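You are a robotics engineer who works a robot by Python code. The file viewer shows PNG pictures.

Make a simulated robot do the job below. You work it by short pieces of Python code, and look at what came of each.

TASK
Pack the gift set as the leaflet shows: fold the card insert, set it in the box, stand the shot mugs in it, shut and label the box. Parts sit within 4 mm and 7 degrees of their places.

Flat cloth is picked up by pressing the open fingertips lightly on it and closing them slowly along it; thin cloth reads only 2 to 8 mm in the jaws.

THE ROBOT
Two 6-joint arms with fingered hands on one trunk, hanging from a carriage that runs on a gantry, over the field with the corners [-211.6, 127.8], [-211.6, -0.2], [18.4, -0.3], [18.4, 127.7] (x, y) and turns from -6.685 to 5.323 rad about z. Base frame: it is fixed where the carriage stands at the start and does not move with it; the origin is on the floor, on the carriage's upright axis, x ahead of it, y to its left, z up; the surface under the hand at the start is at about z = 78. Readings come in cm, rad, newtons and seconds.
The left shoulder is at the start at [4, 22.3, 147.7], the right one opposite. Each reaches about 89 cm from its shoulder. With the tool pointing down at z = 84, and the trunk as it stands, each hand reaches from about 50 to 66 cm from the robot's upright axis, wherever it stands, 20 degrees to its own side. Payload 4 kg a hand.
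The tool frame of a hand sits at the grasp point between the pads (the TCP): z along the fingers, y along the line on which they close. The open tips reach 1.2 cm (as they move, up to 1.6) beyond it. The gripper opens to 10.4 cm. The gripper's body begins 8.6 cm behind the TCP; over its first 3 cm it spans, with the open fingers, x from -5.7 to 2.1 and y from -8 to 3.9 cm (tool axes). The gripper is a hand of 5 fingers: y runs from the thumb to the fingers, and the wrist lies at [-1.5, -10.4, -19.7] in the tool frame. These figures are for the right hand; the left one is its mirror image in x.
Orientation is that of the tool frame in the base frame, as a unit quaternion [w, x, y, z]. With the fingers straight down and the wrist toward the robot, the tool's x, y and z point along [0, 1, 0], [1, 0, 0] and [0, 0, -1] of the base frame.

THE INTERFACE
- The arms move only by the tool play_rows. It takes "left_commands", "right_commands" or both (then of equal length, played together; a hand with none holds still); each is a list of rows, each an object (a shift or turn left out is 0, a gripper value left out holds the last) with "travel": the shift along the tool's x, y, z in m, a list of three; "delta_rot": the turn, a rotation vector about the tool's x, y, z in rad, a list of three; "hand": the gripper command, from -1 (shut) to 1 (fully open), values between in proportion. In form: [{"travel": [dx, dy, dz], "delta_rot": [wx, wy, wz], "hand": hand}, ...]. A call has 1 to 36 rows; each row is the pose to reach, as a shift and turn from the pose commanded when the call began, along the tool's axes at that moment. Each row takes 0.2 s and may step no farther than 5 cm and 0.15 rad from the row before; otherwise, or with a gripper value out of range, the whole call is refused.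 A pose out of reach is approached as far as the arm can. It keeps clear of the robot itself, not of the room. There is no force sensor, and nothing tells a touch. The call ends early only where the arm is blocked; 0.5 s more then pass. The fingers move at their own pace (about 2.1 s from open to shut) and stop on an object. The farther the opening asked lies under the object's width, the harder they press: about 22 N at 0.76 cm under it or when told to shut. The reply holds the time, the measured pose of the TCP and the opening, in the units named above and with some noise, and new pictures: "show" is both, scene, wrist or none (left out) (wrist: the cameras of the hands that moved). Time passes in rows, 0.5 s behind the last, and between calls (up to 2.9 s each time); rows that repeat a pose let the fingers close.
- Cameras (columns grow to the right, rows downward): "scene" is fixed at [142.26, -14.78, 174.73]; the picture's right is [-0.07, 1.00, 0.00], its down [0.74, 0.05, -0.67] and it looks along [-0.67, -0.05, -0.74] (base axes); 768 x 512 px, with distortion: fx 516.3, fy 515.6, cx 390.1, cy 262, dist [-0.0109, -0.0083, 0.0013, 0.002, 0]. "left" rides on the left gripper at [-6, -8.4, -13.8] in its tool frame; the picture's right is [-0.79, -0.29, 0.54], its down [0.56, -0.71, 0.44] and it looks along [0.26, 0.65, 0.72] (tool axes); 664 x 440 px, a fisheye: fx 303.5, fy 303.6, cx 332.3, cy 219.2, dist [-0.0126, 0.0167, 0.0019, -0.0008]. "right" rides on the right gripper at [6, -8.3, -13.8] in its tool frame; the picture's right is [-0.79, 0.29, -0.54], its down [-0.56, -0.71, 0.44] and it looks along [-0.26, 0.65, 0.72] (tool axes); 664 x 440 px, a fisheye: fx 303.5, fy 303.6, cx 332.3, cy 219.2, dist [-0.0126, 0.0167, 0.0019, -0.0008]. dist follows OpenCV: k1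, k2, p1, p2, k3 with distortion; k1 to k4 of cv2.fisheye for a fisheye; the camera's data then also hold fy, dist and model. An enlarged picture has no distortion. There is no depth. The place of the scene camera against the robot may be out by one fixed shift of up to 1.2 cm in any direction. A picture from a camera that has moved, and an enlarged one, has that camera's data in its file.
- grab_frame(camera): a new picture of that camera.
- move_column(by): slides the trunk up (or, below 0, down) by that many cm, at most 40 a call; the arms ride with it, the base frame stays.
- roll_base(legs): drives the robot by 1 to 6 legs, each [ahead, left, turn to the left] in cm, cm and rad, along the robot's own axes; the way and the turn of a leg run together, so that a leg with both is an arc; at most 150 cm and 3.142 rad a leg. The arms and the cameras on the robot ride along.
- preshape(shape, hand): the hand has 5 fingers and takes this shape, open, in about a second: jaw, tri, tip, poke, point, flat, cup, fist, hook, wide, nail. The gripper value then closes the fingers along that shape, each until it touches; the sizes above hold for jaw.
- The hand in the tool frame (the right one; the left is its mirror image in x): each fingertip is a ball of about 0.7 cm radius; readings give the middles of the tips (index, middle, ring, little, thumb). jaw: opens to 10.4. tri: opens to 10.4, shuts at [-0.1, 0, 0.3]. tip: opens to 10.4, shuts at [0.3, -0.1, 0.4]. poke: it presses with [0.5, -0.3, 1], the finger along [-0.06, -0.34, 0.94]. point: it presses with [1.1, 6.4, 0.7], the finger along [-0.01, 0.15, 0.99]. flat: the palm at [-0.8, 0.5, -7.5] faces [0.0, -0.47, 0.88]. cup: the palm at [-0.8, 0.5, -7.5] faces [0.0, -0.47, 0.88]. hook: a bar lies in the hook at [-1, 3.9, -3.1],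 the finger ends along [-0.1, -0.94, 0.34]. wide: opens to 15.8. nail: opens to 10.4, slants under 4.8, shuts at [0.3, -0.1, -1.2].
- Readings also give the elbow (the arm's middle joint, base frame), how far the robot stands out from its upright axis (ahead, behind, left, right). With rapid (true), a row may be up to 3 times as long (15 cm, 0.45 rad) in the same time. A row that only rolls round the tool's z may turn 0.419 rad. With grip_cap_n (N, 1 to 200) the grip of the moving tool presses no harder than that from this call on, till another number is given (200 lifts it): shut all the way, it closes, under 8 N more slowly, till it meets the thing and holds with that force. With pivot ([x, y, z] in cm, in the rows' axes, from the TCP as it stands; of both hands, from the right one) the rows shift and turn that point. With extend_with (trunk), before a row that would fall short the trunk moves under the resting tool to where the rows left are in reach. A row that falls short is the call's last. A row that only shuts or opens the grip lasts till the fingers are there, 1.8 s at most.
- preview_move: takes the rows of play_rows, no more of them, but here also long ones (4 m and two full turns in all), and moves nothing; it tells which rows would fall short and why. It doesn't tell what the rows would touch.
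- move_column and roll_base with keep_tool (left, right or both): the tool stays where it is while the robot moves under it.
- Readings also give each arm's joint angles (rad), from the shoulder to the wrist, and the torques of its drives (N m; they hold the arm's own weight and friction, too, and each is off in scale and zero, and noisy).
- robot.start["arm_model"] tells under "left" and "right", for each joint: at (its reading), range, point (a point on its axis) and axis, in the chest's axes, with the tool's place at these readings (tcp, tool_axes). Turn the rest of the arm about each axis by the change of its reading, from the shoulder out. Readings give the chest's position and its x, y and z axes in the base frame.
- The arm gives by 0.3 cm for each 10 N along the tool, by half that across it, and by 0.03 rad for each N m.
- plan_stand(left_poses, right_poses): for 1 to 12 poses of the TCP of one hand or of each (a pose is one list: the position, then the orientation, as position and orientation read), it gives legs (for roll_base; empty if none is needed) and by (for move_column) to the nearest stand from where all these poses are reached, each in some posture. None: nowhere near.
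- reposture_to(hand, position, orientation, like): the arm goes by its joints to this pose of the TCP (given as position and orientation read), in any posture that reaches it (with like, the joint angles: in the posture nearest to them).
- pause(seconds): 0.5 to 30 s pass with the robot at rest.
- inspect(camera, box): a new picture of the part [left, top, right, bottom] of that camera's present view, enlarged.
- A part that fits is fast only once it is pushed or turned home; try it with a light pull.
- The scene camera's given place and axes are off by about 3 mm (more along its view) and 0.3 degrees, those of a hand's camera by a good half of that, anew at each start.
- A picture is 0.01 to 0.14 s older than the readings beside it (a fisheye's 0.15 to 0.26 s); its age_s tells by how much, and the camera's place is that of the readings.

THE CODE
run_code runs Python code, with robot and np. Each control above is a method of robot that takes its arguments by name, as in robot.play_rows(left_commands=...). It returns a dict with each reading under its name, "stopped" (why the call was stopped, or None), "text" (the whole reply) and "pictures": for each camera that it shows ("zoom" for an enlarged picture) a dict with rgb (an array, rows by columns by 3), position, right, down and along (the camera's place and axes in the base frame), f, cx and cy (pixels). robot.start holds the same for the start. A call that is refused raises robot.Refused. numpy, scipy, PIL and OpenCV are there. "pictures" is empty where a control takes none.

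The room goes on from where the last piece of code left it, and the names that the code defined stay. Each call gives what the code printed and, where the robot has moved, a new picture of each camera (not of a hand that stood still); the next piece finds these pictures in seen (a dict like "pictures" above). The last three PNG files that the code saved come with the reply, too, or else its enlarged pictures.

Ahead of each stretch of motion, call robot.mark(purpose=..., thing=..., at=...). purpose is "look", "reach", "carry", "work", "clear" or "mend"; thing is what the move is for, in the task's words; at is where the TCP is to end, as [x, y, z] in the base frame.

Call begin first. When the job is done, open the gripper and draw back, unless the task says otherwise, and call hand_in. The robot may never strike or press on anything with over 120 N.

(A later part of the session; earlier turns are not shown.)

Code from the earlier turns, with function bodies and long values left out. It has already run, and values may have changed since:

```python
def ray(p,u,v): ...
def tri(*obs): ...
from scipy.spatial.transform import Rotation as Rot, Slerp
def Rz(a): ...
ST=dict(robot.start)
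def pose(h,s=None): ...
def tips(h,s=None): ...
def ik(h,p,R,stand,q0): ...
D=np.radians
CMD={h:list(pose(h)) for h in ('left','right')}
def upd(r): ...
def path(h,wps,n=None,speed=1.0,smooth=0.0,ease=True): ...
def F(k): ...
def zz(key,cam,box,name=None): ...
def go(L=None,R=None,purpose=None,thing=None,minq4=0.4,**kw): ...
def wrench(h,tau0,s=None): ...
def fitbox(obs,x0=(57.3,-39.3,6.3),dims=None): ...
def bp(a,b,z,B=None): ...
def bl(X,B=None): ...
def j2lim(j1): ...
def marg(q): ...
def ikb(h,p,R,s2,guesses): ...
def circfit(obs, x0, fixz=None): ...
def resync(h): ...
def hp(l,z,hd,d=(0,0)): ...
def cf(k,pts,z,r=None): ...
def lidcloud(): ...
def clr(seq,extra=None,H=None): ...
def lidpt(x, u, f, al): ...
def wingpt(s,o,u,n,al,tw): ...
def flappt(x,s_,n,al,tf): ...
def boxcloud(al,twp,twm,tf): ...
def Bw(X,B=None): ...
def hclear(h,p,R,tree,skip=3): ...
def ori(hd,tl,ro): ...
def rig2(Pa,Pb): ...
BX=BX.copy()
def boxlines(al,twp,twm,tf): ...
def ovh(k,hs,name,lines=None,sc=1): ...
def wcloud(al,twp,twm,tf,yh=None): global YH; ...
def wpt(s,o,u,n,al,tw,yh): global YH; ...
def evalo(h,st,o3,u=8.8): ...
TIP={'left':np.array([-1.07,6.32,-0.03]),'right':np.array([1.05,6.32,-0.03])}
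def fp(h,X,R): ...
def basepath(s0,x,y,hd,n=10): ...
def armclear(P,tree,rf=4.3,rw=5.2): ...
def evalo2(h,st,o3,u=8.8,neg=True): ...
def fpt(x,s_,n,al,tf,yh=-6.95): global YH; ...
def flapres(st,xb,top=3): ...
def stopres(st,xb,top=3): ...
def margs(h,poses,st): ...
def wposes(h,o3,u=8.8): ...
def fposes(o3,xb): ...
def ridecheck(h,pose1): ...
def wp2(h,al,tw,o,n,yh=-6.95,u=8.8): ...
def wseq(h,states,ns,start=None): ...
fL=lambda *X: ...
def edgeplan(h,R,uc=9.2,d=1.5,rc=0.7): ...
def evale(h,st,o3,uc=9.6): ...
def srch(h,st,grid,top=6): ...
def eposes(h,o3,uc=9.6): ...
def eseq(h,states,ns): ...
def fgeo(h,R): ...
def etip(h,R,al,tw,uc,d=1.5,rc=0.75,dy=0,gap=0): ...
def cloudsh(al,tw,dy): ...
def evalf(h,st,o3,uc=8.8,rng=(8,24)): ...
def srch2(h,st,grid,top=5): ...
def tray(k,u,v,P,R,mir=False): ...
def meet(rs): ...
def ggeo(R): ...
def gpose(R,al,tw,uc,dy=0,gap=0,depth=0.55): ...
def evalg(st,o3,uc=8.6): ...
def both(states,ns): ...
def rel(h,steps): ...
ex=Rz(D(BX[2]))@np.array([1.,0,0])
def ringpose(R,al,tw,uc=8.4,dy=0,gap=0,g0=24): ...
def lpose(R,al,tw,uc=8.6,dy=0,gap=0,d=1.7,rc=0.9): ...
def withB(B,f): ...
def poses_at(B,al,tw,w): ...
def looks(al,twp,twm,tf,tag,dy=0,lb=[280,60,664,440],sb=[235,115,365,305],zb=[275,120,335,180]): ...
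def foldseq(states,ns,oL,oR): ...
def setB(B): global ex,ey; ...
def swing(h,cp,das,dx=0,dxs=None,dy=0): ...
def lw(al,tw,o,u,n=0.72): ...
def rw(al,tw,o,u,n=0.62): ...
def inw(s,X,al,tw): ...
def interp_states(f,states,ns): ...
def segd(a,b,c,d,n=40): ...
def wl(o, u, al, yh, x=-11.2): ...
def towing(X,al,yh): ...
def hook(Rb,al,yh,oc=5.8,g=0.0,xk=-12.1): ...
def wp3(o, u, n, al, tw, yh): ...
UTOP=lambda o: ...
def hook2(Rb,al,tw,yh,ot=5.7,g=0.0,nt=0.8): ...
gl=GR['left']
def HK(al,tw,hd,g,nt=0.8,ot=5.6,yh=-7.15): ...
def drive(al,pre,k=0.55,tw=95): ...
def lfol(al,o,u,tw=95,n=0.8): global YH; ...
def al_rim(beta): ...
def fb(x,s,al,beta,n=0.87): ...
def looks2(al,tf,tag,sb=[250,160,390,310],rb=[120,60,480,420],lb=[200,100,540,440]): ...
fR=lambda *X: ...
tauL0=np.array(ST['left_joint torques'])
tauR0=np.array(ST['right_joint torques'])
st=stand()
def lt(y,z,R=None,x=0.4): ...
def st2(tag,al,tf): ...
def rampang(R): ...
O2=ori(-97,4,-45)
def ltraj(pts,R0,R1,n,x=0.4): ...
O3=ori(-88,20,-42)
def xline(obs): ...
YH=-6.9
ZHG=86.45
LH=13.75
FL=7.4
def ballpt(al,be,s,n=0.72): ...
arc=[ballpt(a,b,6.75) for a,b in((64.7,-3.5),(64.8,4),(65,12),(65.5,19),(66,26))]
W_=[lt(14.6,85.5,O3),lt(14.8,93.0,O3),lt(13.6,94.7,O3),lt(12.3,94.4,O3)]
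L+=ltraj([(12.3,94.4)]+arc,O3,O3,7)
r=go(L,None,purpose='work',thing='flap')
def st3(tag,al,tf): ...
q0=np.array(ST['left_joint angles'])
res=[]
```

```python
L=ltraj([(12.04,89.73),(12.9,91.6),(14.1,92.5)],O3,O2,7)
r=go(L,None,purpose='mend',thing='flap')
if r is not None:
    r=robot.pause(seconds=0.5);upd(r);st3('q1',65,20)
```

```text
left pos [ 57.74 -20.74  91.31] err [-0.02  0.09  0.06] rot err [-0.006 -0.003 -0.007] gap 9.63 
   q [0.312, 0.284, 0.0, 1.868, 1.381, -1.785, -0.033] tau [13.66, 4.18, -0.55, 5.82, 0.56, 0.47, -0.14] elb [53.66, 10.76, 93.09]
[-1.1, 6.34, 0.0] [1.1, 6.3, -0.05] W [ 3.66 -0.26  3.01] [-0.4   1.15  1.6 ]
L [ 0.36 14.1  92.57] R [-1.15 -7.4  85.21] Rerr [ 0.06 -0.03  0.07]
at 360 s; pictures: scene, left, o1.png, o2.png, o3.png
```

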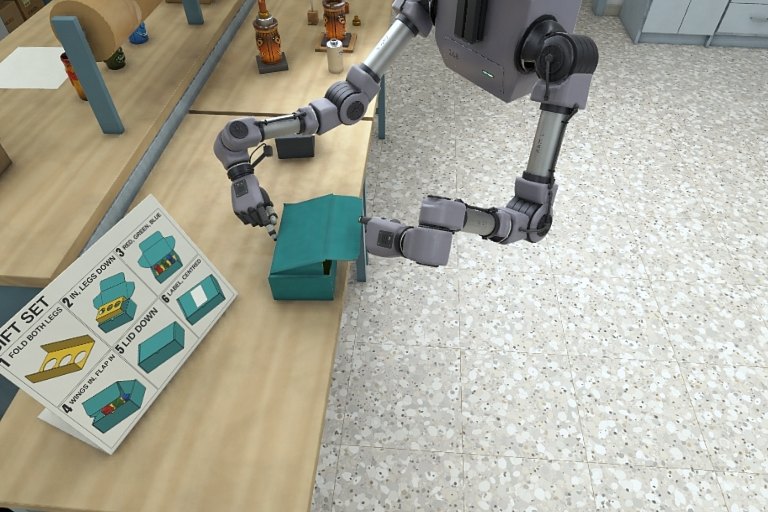

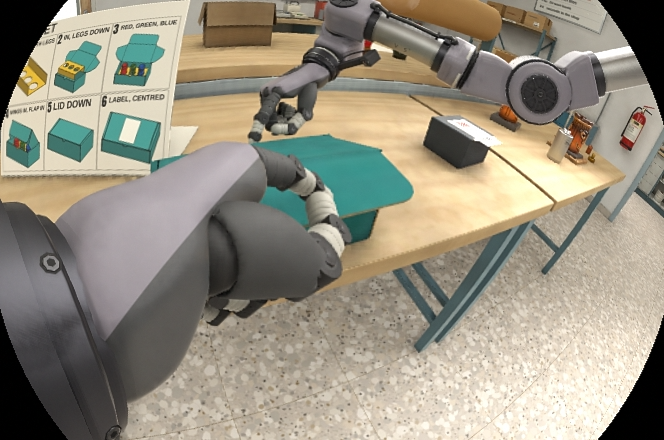

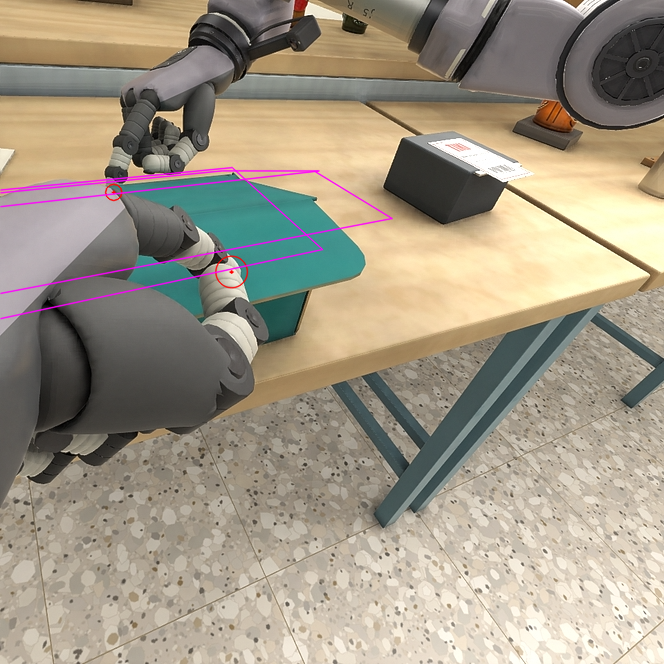

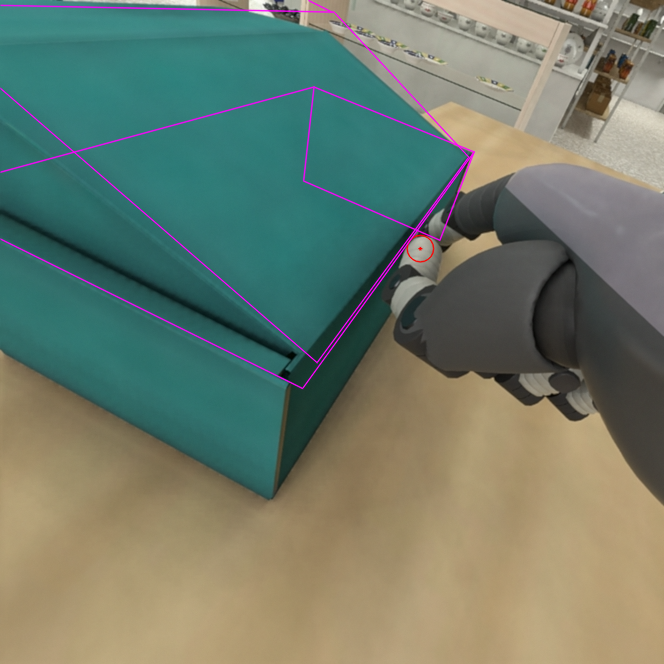

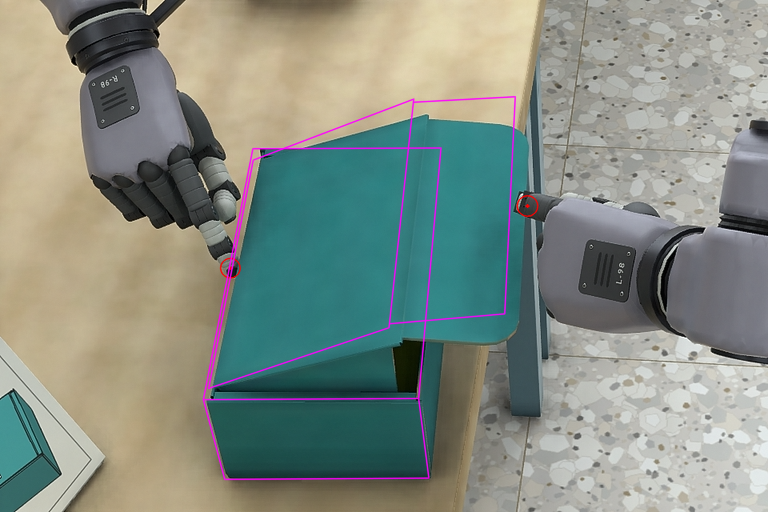

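```python
zz('q1a','scene',[305,180,390,236],'a1.png'); zz('q1b','scene',[300,240,385,296],'a2.png'); zz('q1c','left',[310,120,440,250],'a3.png')
```

```text
at 360 s; pictures: a1.png, a2.png, a3.png
```

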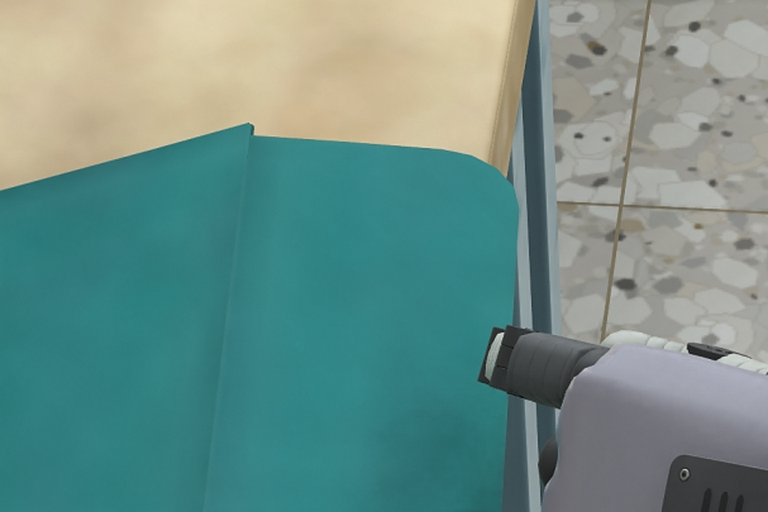

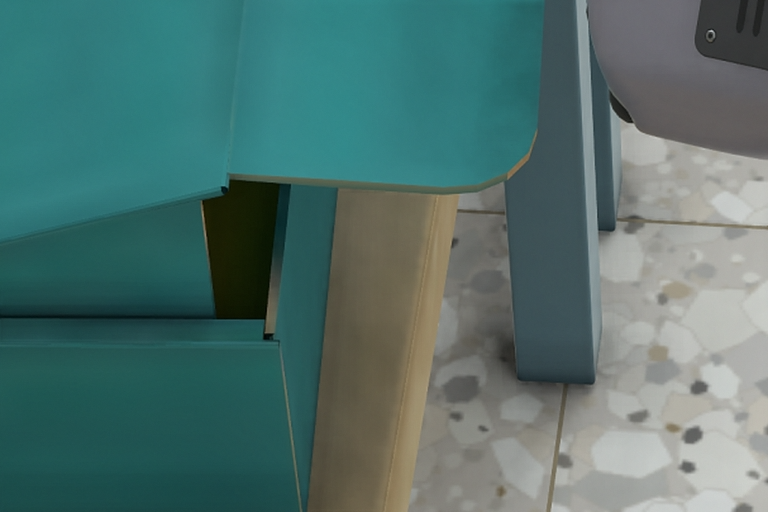

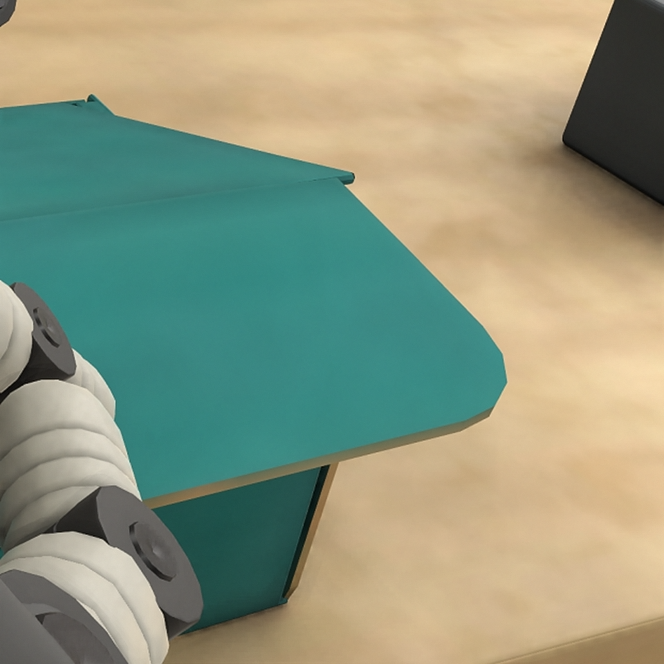

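```python
print('tip top',xline([('q1c',145,501),('q1c',458,421),('q1a',519,215),('q1a',504,510),('q1b',543,0),('q1b',537,128)]))
print('crease',xline([('q1c',340,178),('q1c',0,222),('q1a',254,135),('q1a',206,510),('q1b',230,174)]))
def chain(y,z):
    d=np.hypot(y-YH,z-ZHG);tf=np.degrees(np.arccos(np.clip((d*d-LH**2-FL**2)/(2*LH*FL),-1,1)))
    th=np.degrees(np.arctan2(y-YH,z-ZHG));al=th-np.degrees(np.arctan2(FL*np.sin(D(tf)),LH+FL*np.cos(D(tf))))
    return round(al,1),round(tf,1),round(tf+al-90,1),round(th-90,1)
for e in [(13.6,90.2),(13.2,89.8),(12.6,89.2),(11.8,88.6),(10.8,88.1),(9.5,87.8),(8,87.7),(6.8,87.7),(5.7,87.7),(5.5,87.7)]: print(e,chain(*e))
```

```text
tip top (array([13.78, 90.03]), array([ 0.01, -0.01, -0.14, -0.05,  0.08,  0.1 ]))
crease (array([ 6.41, 90.72]), array([-0.06,  0.06, -0.19,  0.09,  0.1 ]))
(13.6, 90.2) (np.float64(72.5), np.float64(20.6), np.float64(3.1), np.float64(-10.4))
(13.2, 89.8) (np.float64(69.2), np.float64(32.6), np.float64(11.9), np.float64(-9.5))
(12.6, 89.2) (np.float64(66.6), np.float64(45.0), np.float64(21.5), np.float64(-8.0))
(11.8, 88.6) (np.float64(64.2), np.float64(57.1), np.float64(31.3), np.float64(-6.6))
(10.8, 88.1) (np.float64(61.8), np.float64(69.2), np.float64(41.0), np.float64(-5.3))
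(9.5, 87.8) (np.float64(58.8), np.float64(82.4), np.float64(51.2), np.float64(-4.7))
(8, 87.7) (np.float64(55.7), np.float64(95.7), np.float64(61.4), np.float64(-4.8))
(6.8, 87.7) (np.float64(53.6), np.float64(105.6), np.float64(69.1), np.float64(-5.2))
(5.7, 87.7) (np.float64(52.1), np.float64(114.2), np.float64(76.4), np.float64(-5.7))
(5.5, 87.7) (np.float64(51.9), np.float64(115.8), np.float64(77.7), np.float64(-5.8))
at 360 s; pictures: none, as the robot has not moved
```

```python
L=ltraj([(14.1,92.5),(14.65,91.2),(14.7,90.0),(14.55,89.4)],O2,O2,4)
L+=ltraj([(14.55,89.4),(14.0,89.25),(13.3,88.75),(12.5,88.1),(11.4,87.6)],O2,O2,9)
r=go(L,None,purpose='work',thing='flap')
if r is not None: st3('q2',64,65)
```

```text
left pos [ 57.93 -23.52  86.25] err [-0.04  0.   -0.1 ] rot err [-0.003  0.001 -0.011] gap 0.0 
   q [0.34, 0.185, 0.0, 1.682, 1.251, -1.773, -0.195] tau [15.41, 1.0, -0.42, 6.66, 0.41, 1.11, -0.01] elb [51.76, 7.8, 92.38]
[-1.23, 6.45, -0.11] [1.08, 6.19, 0.03] W [ 2.23 -5.24  3.93] [-0.12  5.55  1.08]
L [ 0.28 11.24 87.66] R [-1.36 -7.64 85.21] Rerr [-0.06 -0.23  0.17]
at 363 s; pictures: scene, left, o1.png, o2.png, o3.png
```

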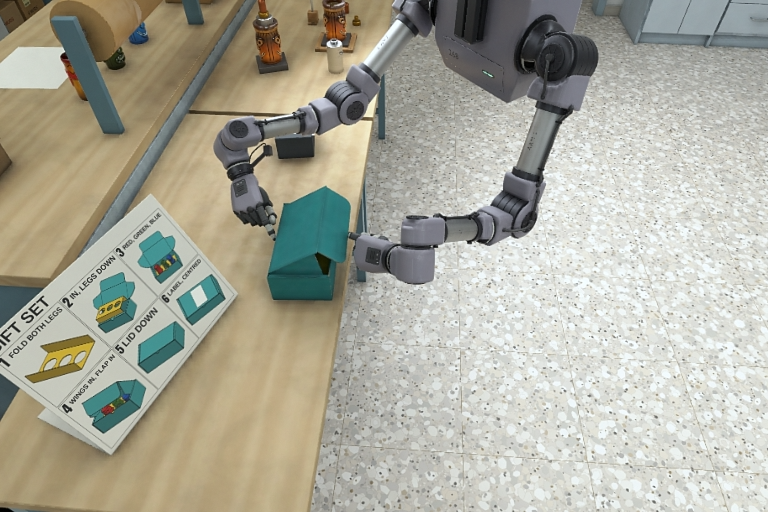

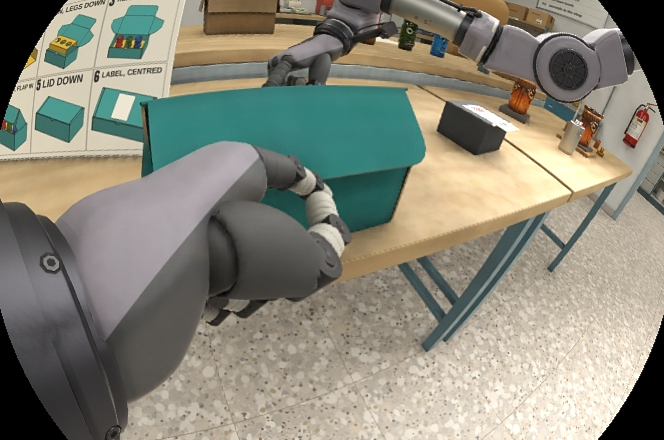

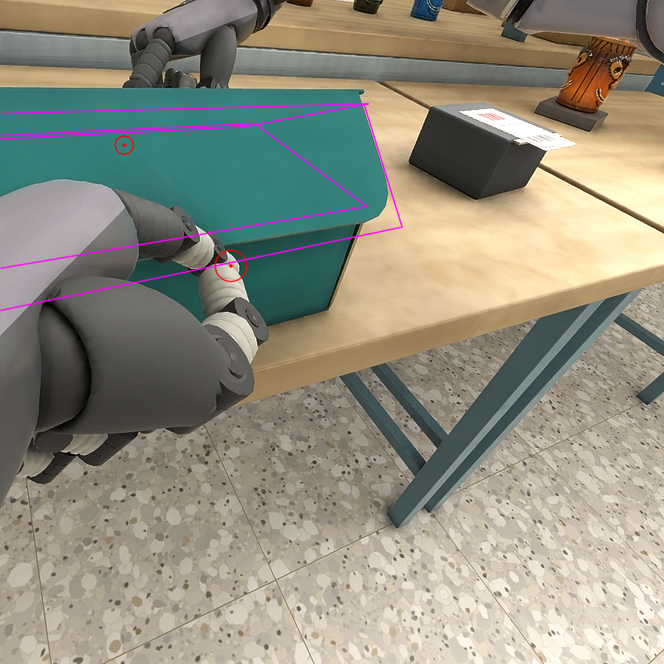

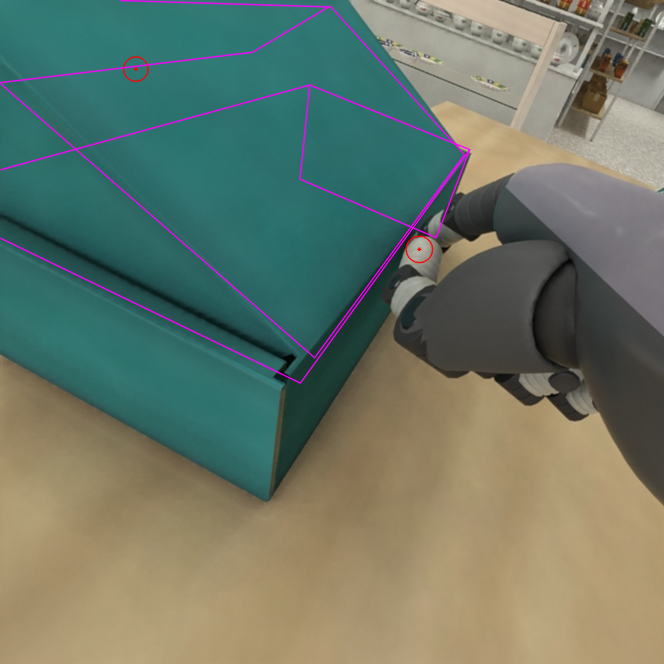

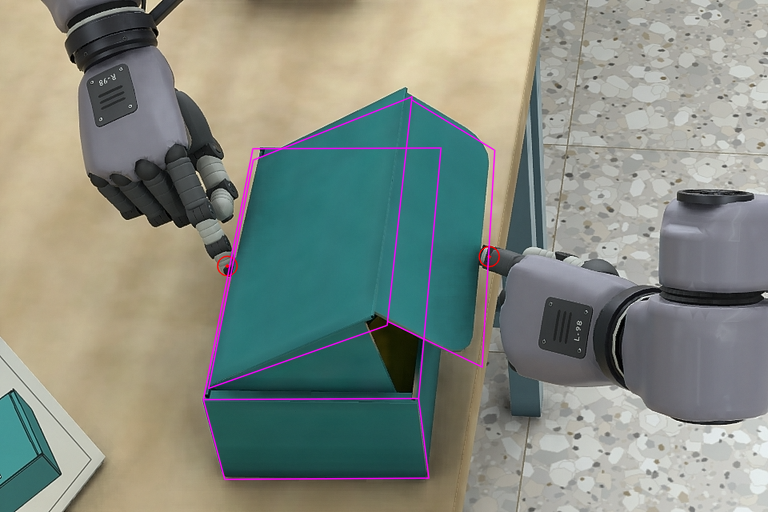

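```python
L1=ltraj([(11.4,87.6),(10.1,87.25),(8.6,87.1),(7.4,87.1),(6.2,87.1)],O2,O2,12)
L=[(p-ex*0.5*(i+1)/12,R,g) for i,(p,R,g) in enumerate(L1)]
r=go(L,None,purpose='work',thing='flap')
if r is not None: st3('q3',52,115)
```

```text
left pos [ 57.89 -28.79  85.81] err [-0.   -0.04 -0.04] rot err [-0.002 -0.002 -0.009] gap 0.0 
   q [0.456, 0.066, 0.0, 1.508, 1.119, -1.766, -0.258] tau [16.46, -0.8, -0.45, 6.93, 0.87, 0.8, -0.01] elb [50.98, 2.63, 94.06]
[-1.13, 6.38, 0.04] [1.04, 6.32, -0.01] W [-0.49 -5.54  5.59] [-0.17  4.39  1.94]
L [-0.2   6.05 87.03] R [-1.18 -7.68 85.13] Rerr [ 0.   -0.24  0.05]
at 366 s; pictures: scene, right, left, o1.png, o2.png, o3.png
```

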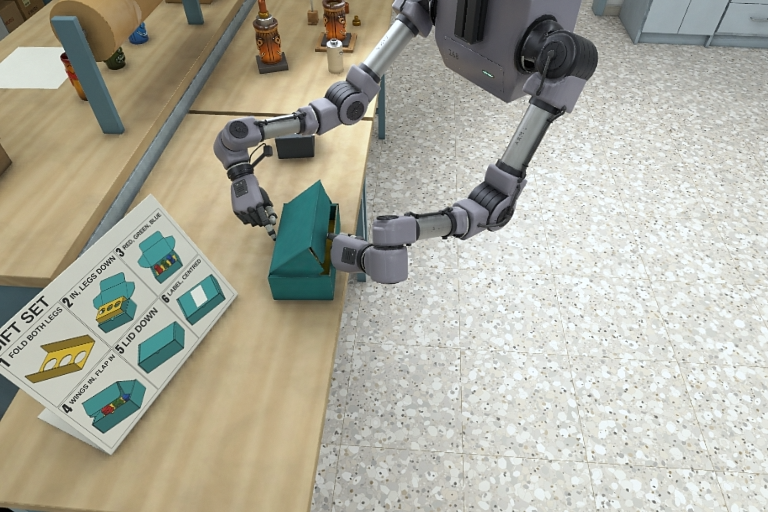

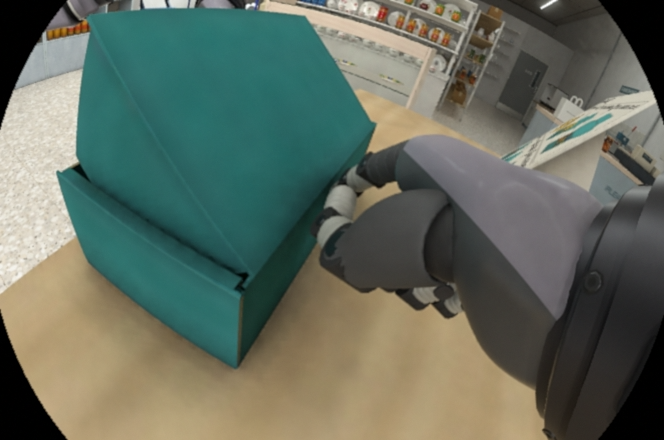

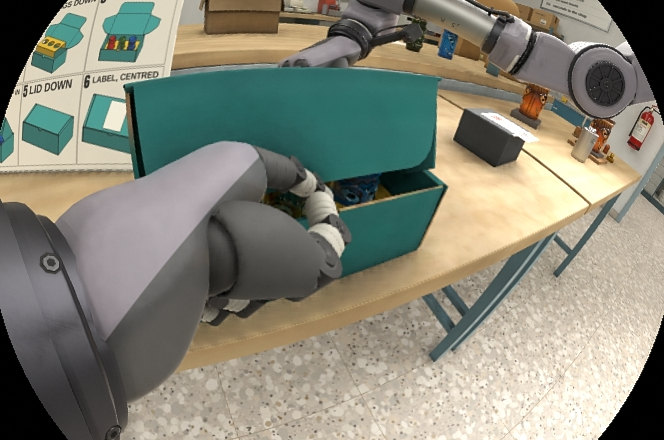

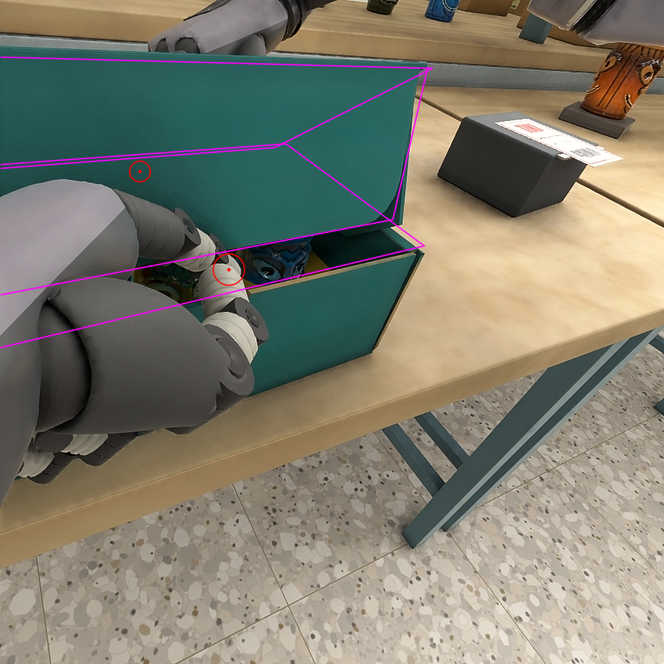

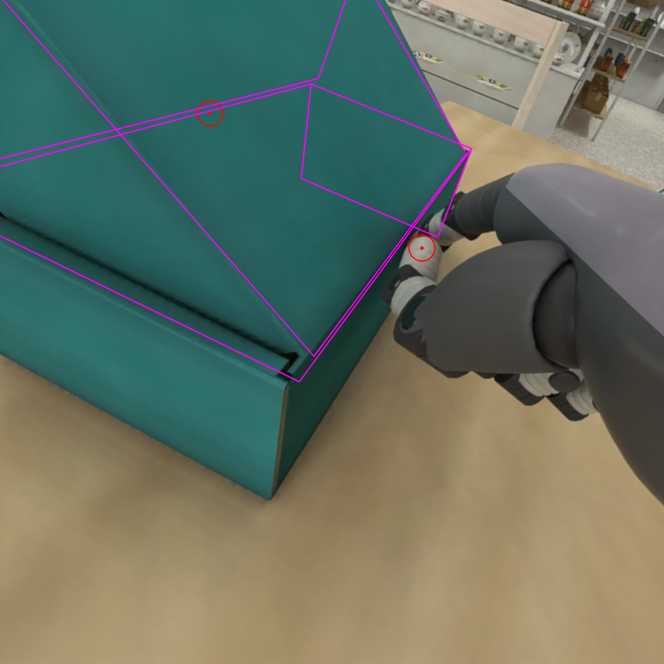

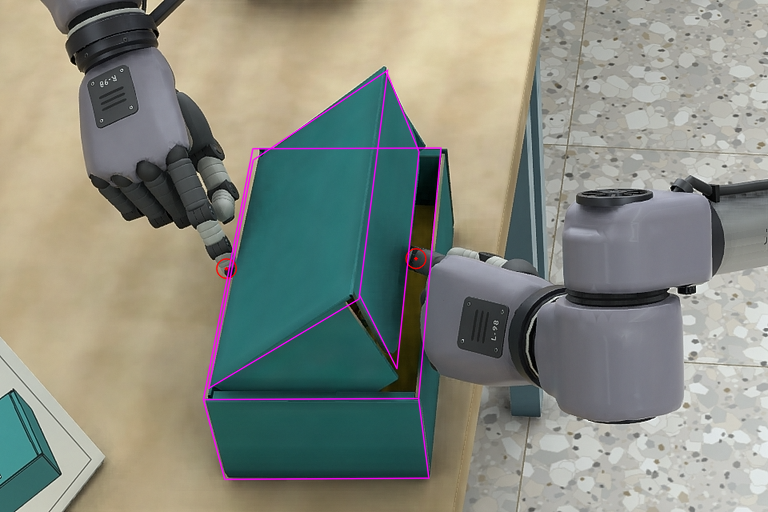

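```python
def onlid(u,al,pre=0.25,yh=-6.98): 
    a=D(al);n=0.73-pre;return (yh+u*np.sin(a)-n*np.cos(a),ZHG+u*np.cos(a)+n*np.sin(a))
def rtraj(pts,n):
    pts=np.array(pts,float);d=np.r_[0,np.cumsum(np.linalg.norm(np.diff(pts,axis=0),axis=1))];d/=d[-1]
    w=np.ones(n);w[0]=w[-1]=0.5;s=np.cumsum(w)/w.sum()
    return [fR(*[np.interp(t,d,pts[:,k]) for k in range(3)]) for t in s]
c=bl(CMD['right'][0]+CMD['right'][1]@TIP['right']);print(c.round(2))
RP=[c,(-1.1,-7.41,86.3),(-1.1,-7.2,86.9),(-1,)+onlid(1.2,51.5),(-0.8,)+onlid(3,52),(-0.6,)+onlid(5,54),(-0.5,)+onlid(6.3,58),(-0.4,)+onlid(7,62),(-0.4,)+onlid(7.3,67)]
print(np.round(RP,2))
Rr=rtraj(RP,16)
L=[lt(6.2+0.4*max(0,i-11)/4,87.1,O2,-0.1)+(gl,) for i in range(16)]
r=go(L,Rr,purpose='work',thing='lid')
if r is not None: st3('q4',65,112)
```

```text
[-1.18 -7.41 85.1 ]
[[-1.18 -7.41 85.1 ]
 [-1.1  -7.41 86.3 ]
 [-1.1  -7.2  86.9 ]
 [-1.   -6.34 87.57]
 [-0.8  -4.91 88.68]
 [-0.6  -3.22 89.78]
 [-0.5  -1.89 90.2 ]
 [-0.4  -1.02 90.16]
 [-0.4  -0.45 89.74]]
left pos [ 57.87 -28.55  85.81] err [ 0.01 -0.2  -0.04] rot err [ 0.002  0.001 -0.01 ] gap 0.0 
   q [0.447, 0.072, 0.0, 1.52, 1.122, -1.772, -0.25] tau [17.21, -0.08, -0.43, 7.24, 1.04, 1.03, -0.03] elb [50.76, 2.44, 93.69]
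right pos [ 50.79 -43.6   88.15] err [ 0.06 -0.17  0.13] rot err [ 0.001 -0.007 -0.011] gap 9.62 
   q [0.592, -0.096, 0.0, 1.44, 0.838, -1.709, -0.627] tau [15.12, -3.29, 0.1, 6.2, 0.55, -0.68, -0.06] elb [20.61, -29.05, 96.75]
[-1.19, 6.26, 0.04] [1.04, 6.32, -0.01] W [ 0.93 -5.51  6.73] [ 0.19  7.18 -4.4 ]
L [-0.22  6.42 87.05] R [-0.35 -0.69 89.9 ] Rerr [ 0.06 -0.17  0.13]
at 370 s; pictures: scene, right, left, o1.png, o2.png, o3.png
```

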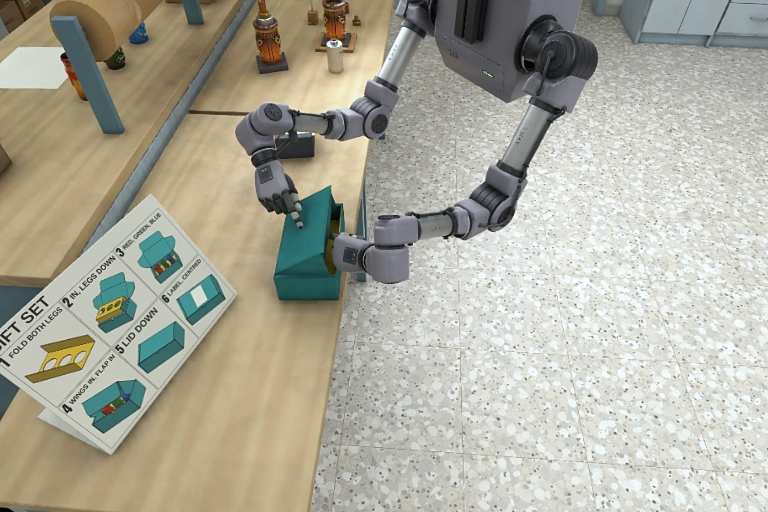

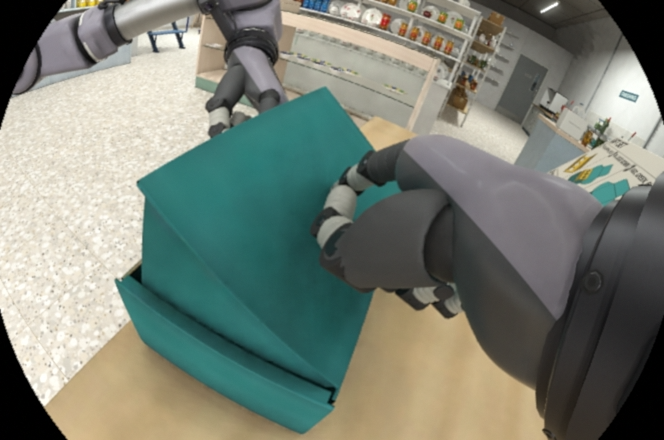

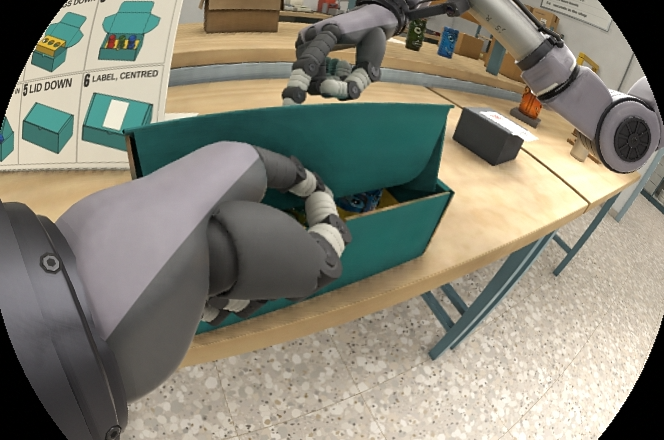

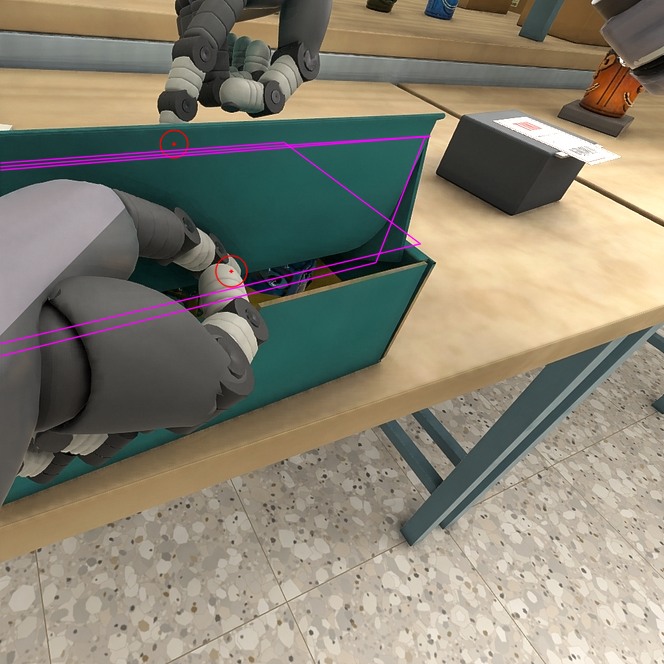

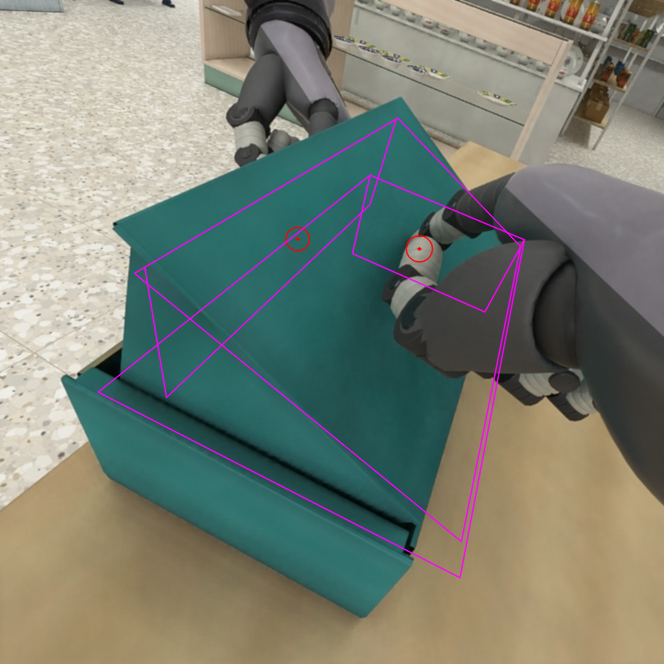

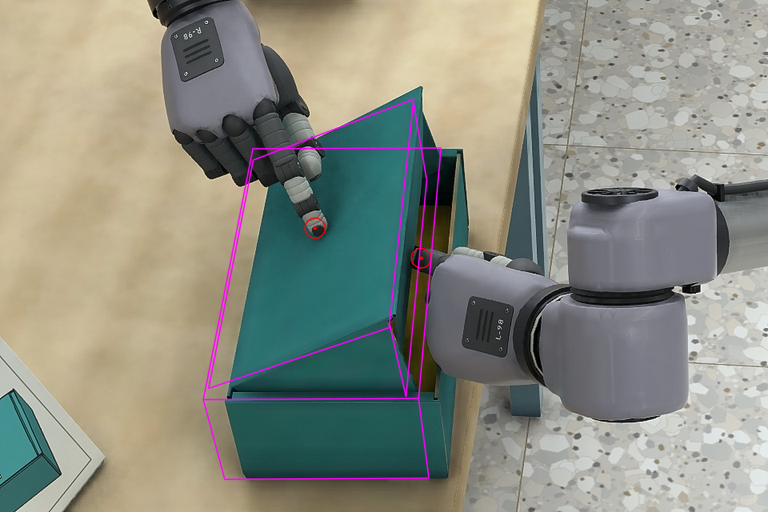

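```python
x=fitbox([('q4s',(1,-1,0),245,477),('q4s',(1,1,0),448,477),('q4s',(1,-1,1),226,399),('q4s',(1,1,1),440,400),('q4s',(-1,1,1),463,150),('q4r',(-1,-1,0),368,618),('q4r',(-1,-1,1),414,559),('q4r',(-1,1,1),61,377),('q4r',(-1,1,0),104,473),('q4l',(-1,1,1),435,264),('q4l',(-1,1,0),380,364)],BX[:3],[24.7,14.1,8.3])
setB(x[:3])
X,e=tri((F('q4s'),421,87),(F('q4l'),444,116),(F('q4r'),113,226));print('lid corner',bl(X).round(2),e)
print('L',bl(tips('left')).round(2),'R',bl(tips('right')[0]).round(2))
looks2(61,124,'q5',sb=[270,160,390,310],lb=[240,100,480,300])
```

```text
[ 56.78 -39.47   4.18] [-0.3  0.9  0.6  0.9 -1.1  1.2 -0.3  0.1 -1.6 -0.4 -4.4 -1.9 -0.8  0.1
  1.9 -1.   5.1  3.7  4.  -1.9  5.7 -1.6]
lid corner [-11.01   4.61  93.48] [0.07, 0.12, 0.06]
L [[-0.23  4.92 87.05]
 [ 6.74 10.76 89.05]
 [ 8.31 10.68 88.27]
 [ 9.73 10.55 87.45]
 [ 1.95  7.8  89.18]] R [-0.3  -2.18 89.9 ]
at 370 s; pictures: o1.png, o2.png, o3.png
```

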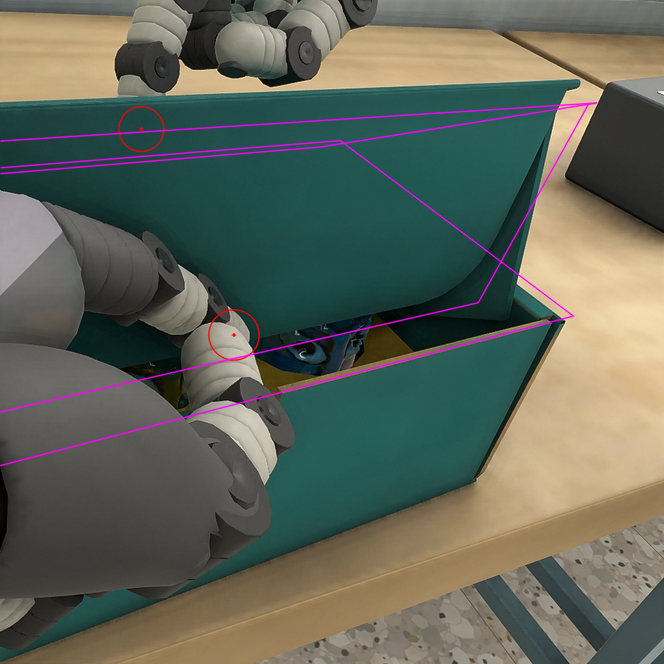

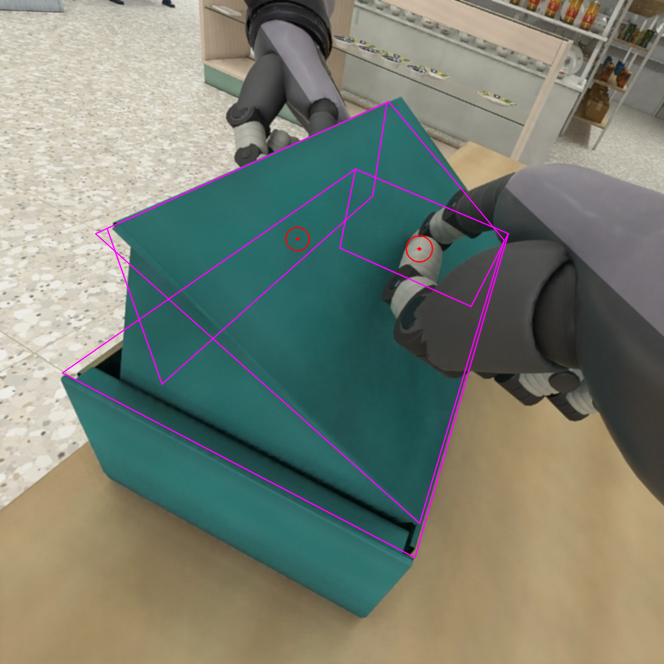

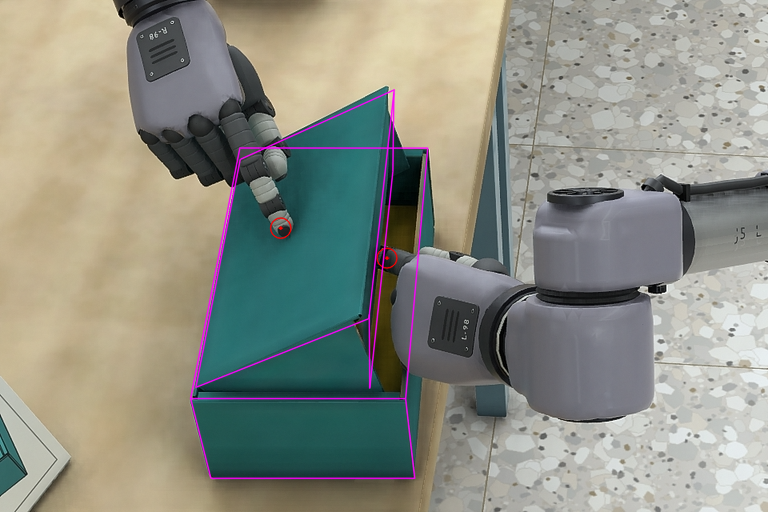

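```python
cR=bl(CMD['right'][0]+CMD['right'][1]@TIP['right']);cL=bl(CMD['left'][0]+CMD['left'][1]@TIP['left']);print(cR.round(2),cL.round(2))
def rot_h(c,da,du=0):
    v=np.array([c[1]-YH,c[2]-ZHG]);r_=np.linalg.norm(v)+du;a=np.arctan2(v[0],v[1])+D(da)
    return (c[0],YH+r_*np.sin(a),ZHG+r_*np.cos(a))
w=np.array([.5,1,1,1,1,1,.5]);s=np.cumsum(w)/w.sum()
Rr=[fR(*rot_h(cR,10*t)) for t in s]
L=[lt(cL[1]+1.5*t,87.1,O2,cL[0])+(gl,) for t in s]
r=go(L,Rr,purpose='work',thing='lid')
if r is not None: st3('q6',68,114)
```

```text
[-0.36 -1.94 89.74] [-0.11  5.11 87.1 ]
left pos [ 57.87 -26.8   85.77] err [ 0.12  0.05 -0.08] rot err [ 0.003 -0.002 -0.008] gap 0.0 
   q [0.41, 0.099, 0.0, 1.576, 1.157, -1.777, -0.234] tau [16.75, 0.88, -0.5, 6.76, 0.89, 0.92, -0.04] elb [50.96, 4.24, 93.27]
right pos [ 50.76 -43.16  87.47] err [ 0.06 -0.22  0.36] rot err [ 0.001 -0.008 -0.007] gap 9.62 
   q [0.576, -0.103, 0.0, 1.436, 0.833, -1.7, -0.642] tau [14.83, -2.97, 0.1, 5.88, 0.32, -0.46, -0.04] elb [20.29, -28.17, 96.46]
[-1.15, 6.39, -0.05] [1.03, 6.16, 0.03] W [ 2.   -4.64  5.86] [ 1.02  6.26 -5.58]
L [-0.03  6.52 87.04] R [-0.46 -1.72 89.15] Rerr [ 0.06 -0.22  0.36]
at 372 s; pictures: scene, right, left, o1.png, o2.png, o3.png
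```

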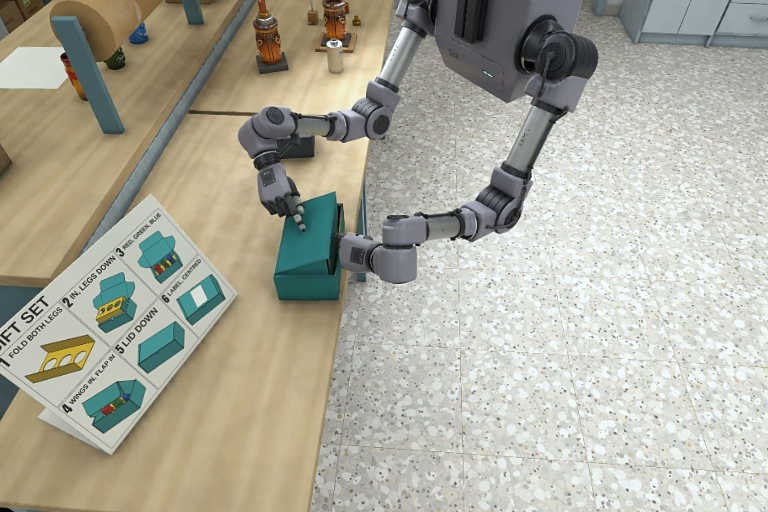

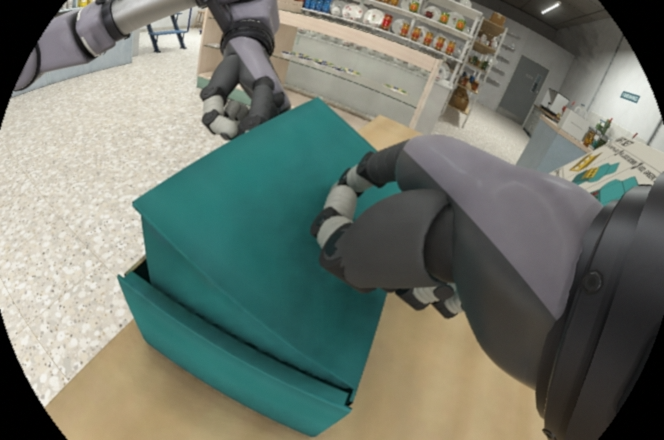

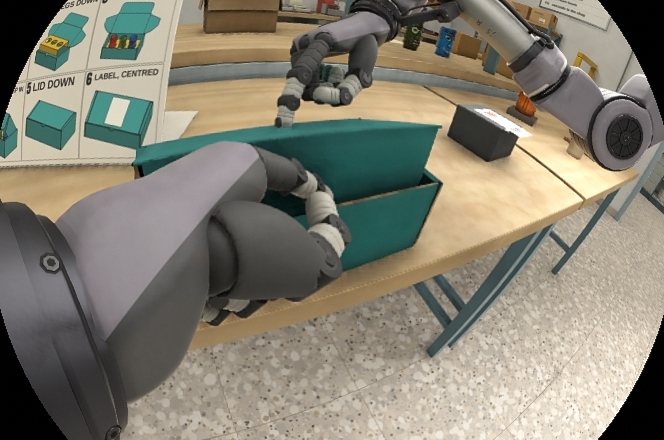

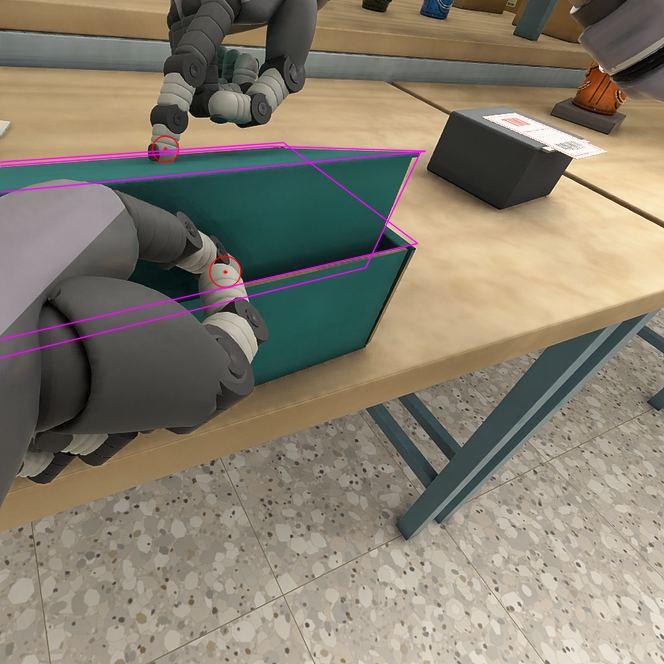

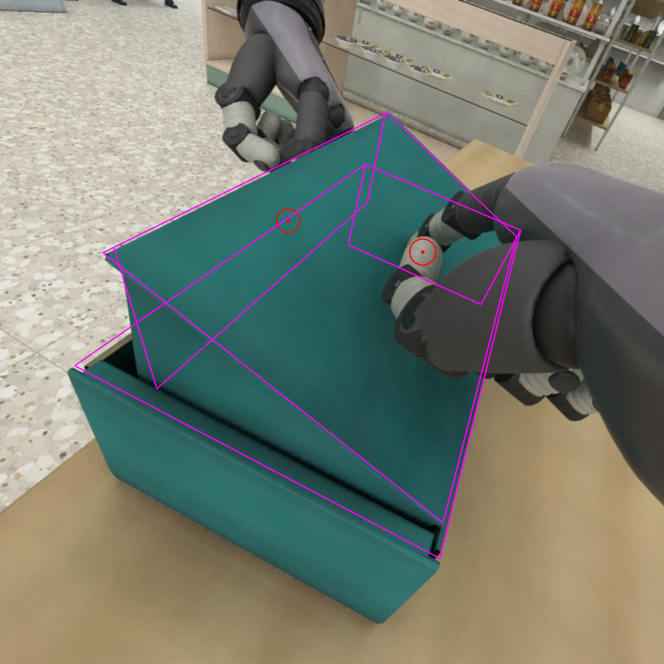

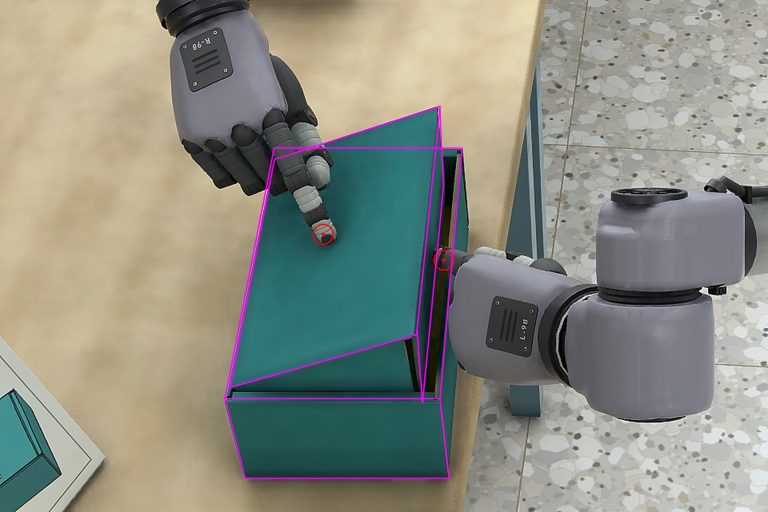

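```python
cR=bl(CMD['right'][0]+CMD['right'][1]@TIP['right']);cL=bl(CMD['left'][0]+CMD['left'][1]@TIP['left'])
L=ltraj([cL[1:],(7.6,87.1),(8.4,86.5),(8.3,85.3),(7.85,84.6)],O2,O2,7,x=cL[0]);L+= [L[-1]]*6
s=[0,0,0,0.03,0.1,0.2,0.33,0.46,0.59,0.72,0.85,0.95,1]
Rr=[fR(*rot_h(cR,22*t)) for t in s]
r=go(L,Rr,purpose='work',thing='lid')
if r is not None: st3('q7',90,90)
```

```text
left pos [ 57.72 -25.55  83.38] err [0.06 0.06 0.03] rot err [-0.002 -0.002 -0.009] gap 0.0 
   q [0.368, 0.122, 0.0, 1.557, 1.169, -1.745, -0.288] tau [14.22, 1.71, -0.43, 6.64, 0.68, 0.31, -0.05] elb [50.92, 5.7, 92.6]
right pos [ 50.9  -42.82  86.01] err [ 0.24 -0.38  1.12] rot err [ 0.009 -0.058 -0.   ] gap 0.01 
   q [0.546, -0.091, 0.0, 1.426, 0.881, -1.651, -0.689] tau [4.93, -1.6, 0.1, -0.15, -2.78, -0.98, -0.11] elb [19.32, -28.01, 95.93]
[-1.15, 6.39, -0.05] [1.27, 6.49, -0.06] W [ 0.8  -1.61  4.33] [  4.27   5.81 -25.28]
L [-0.09  7.79 84.68] R [-0.14 -1.14 88.24] Rerr [ 0.24 -0.38  1.12]
at 375 s; pictures: scene, right, left, o1.png, o2.png, o3.png
```

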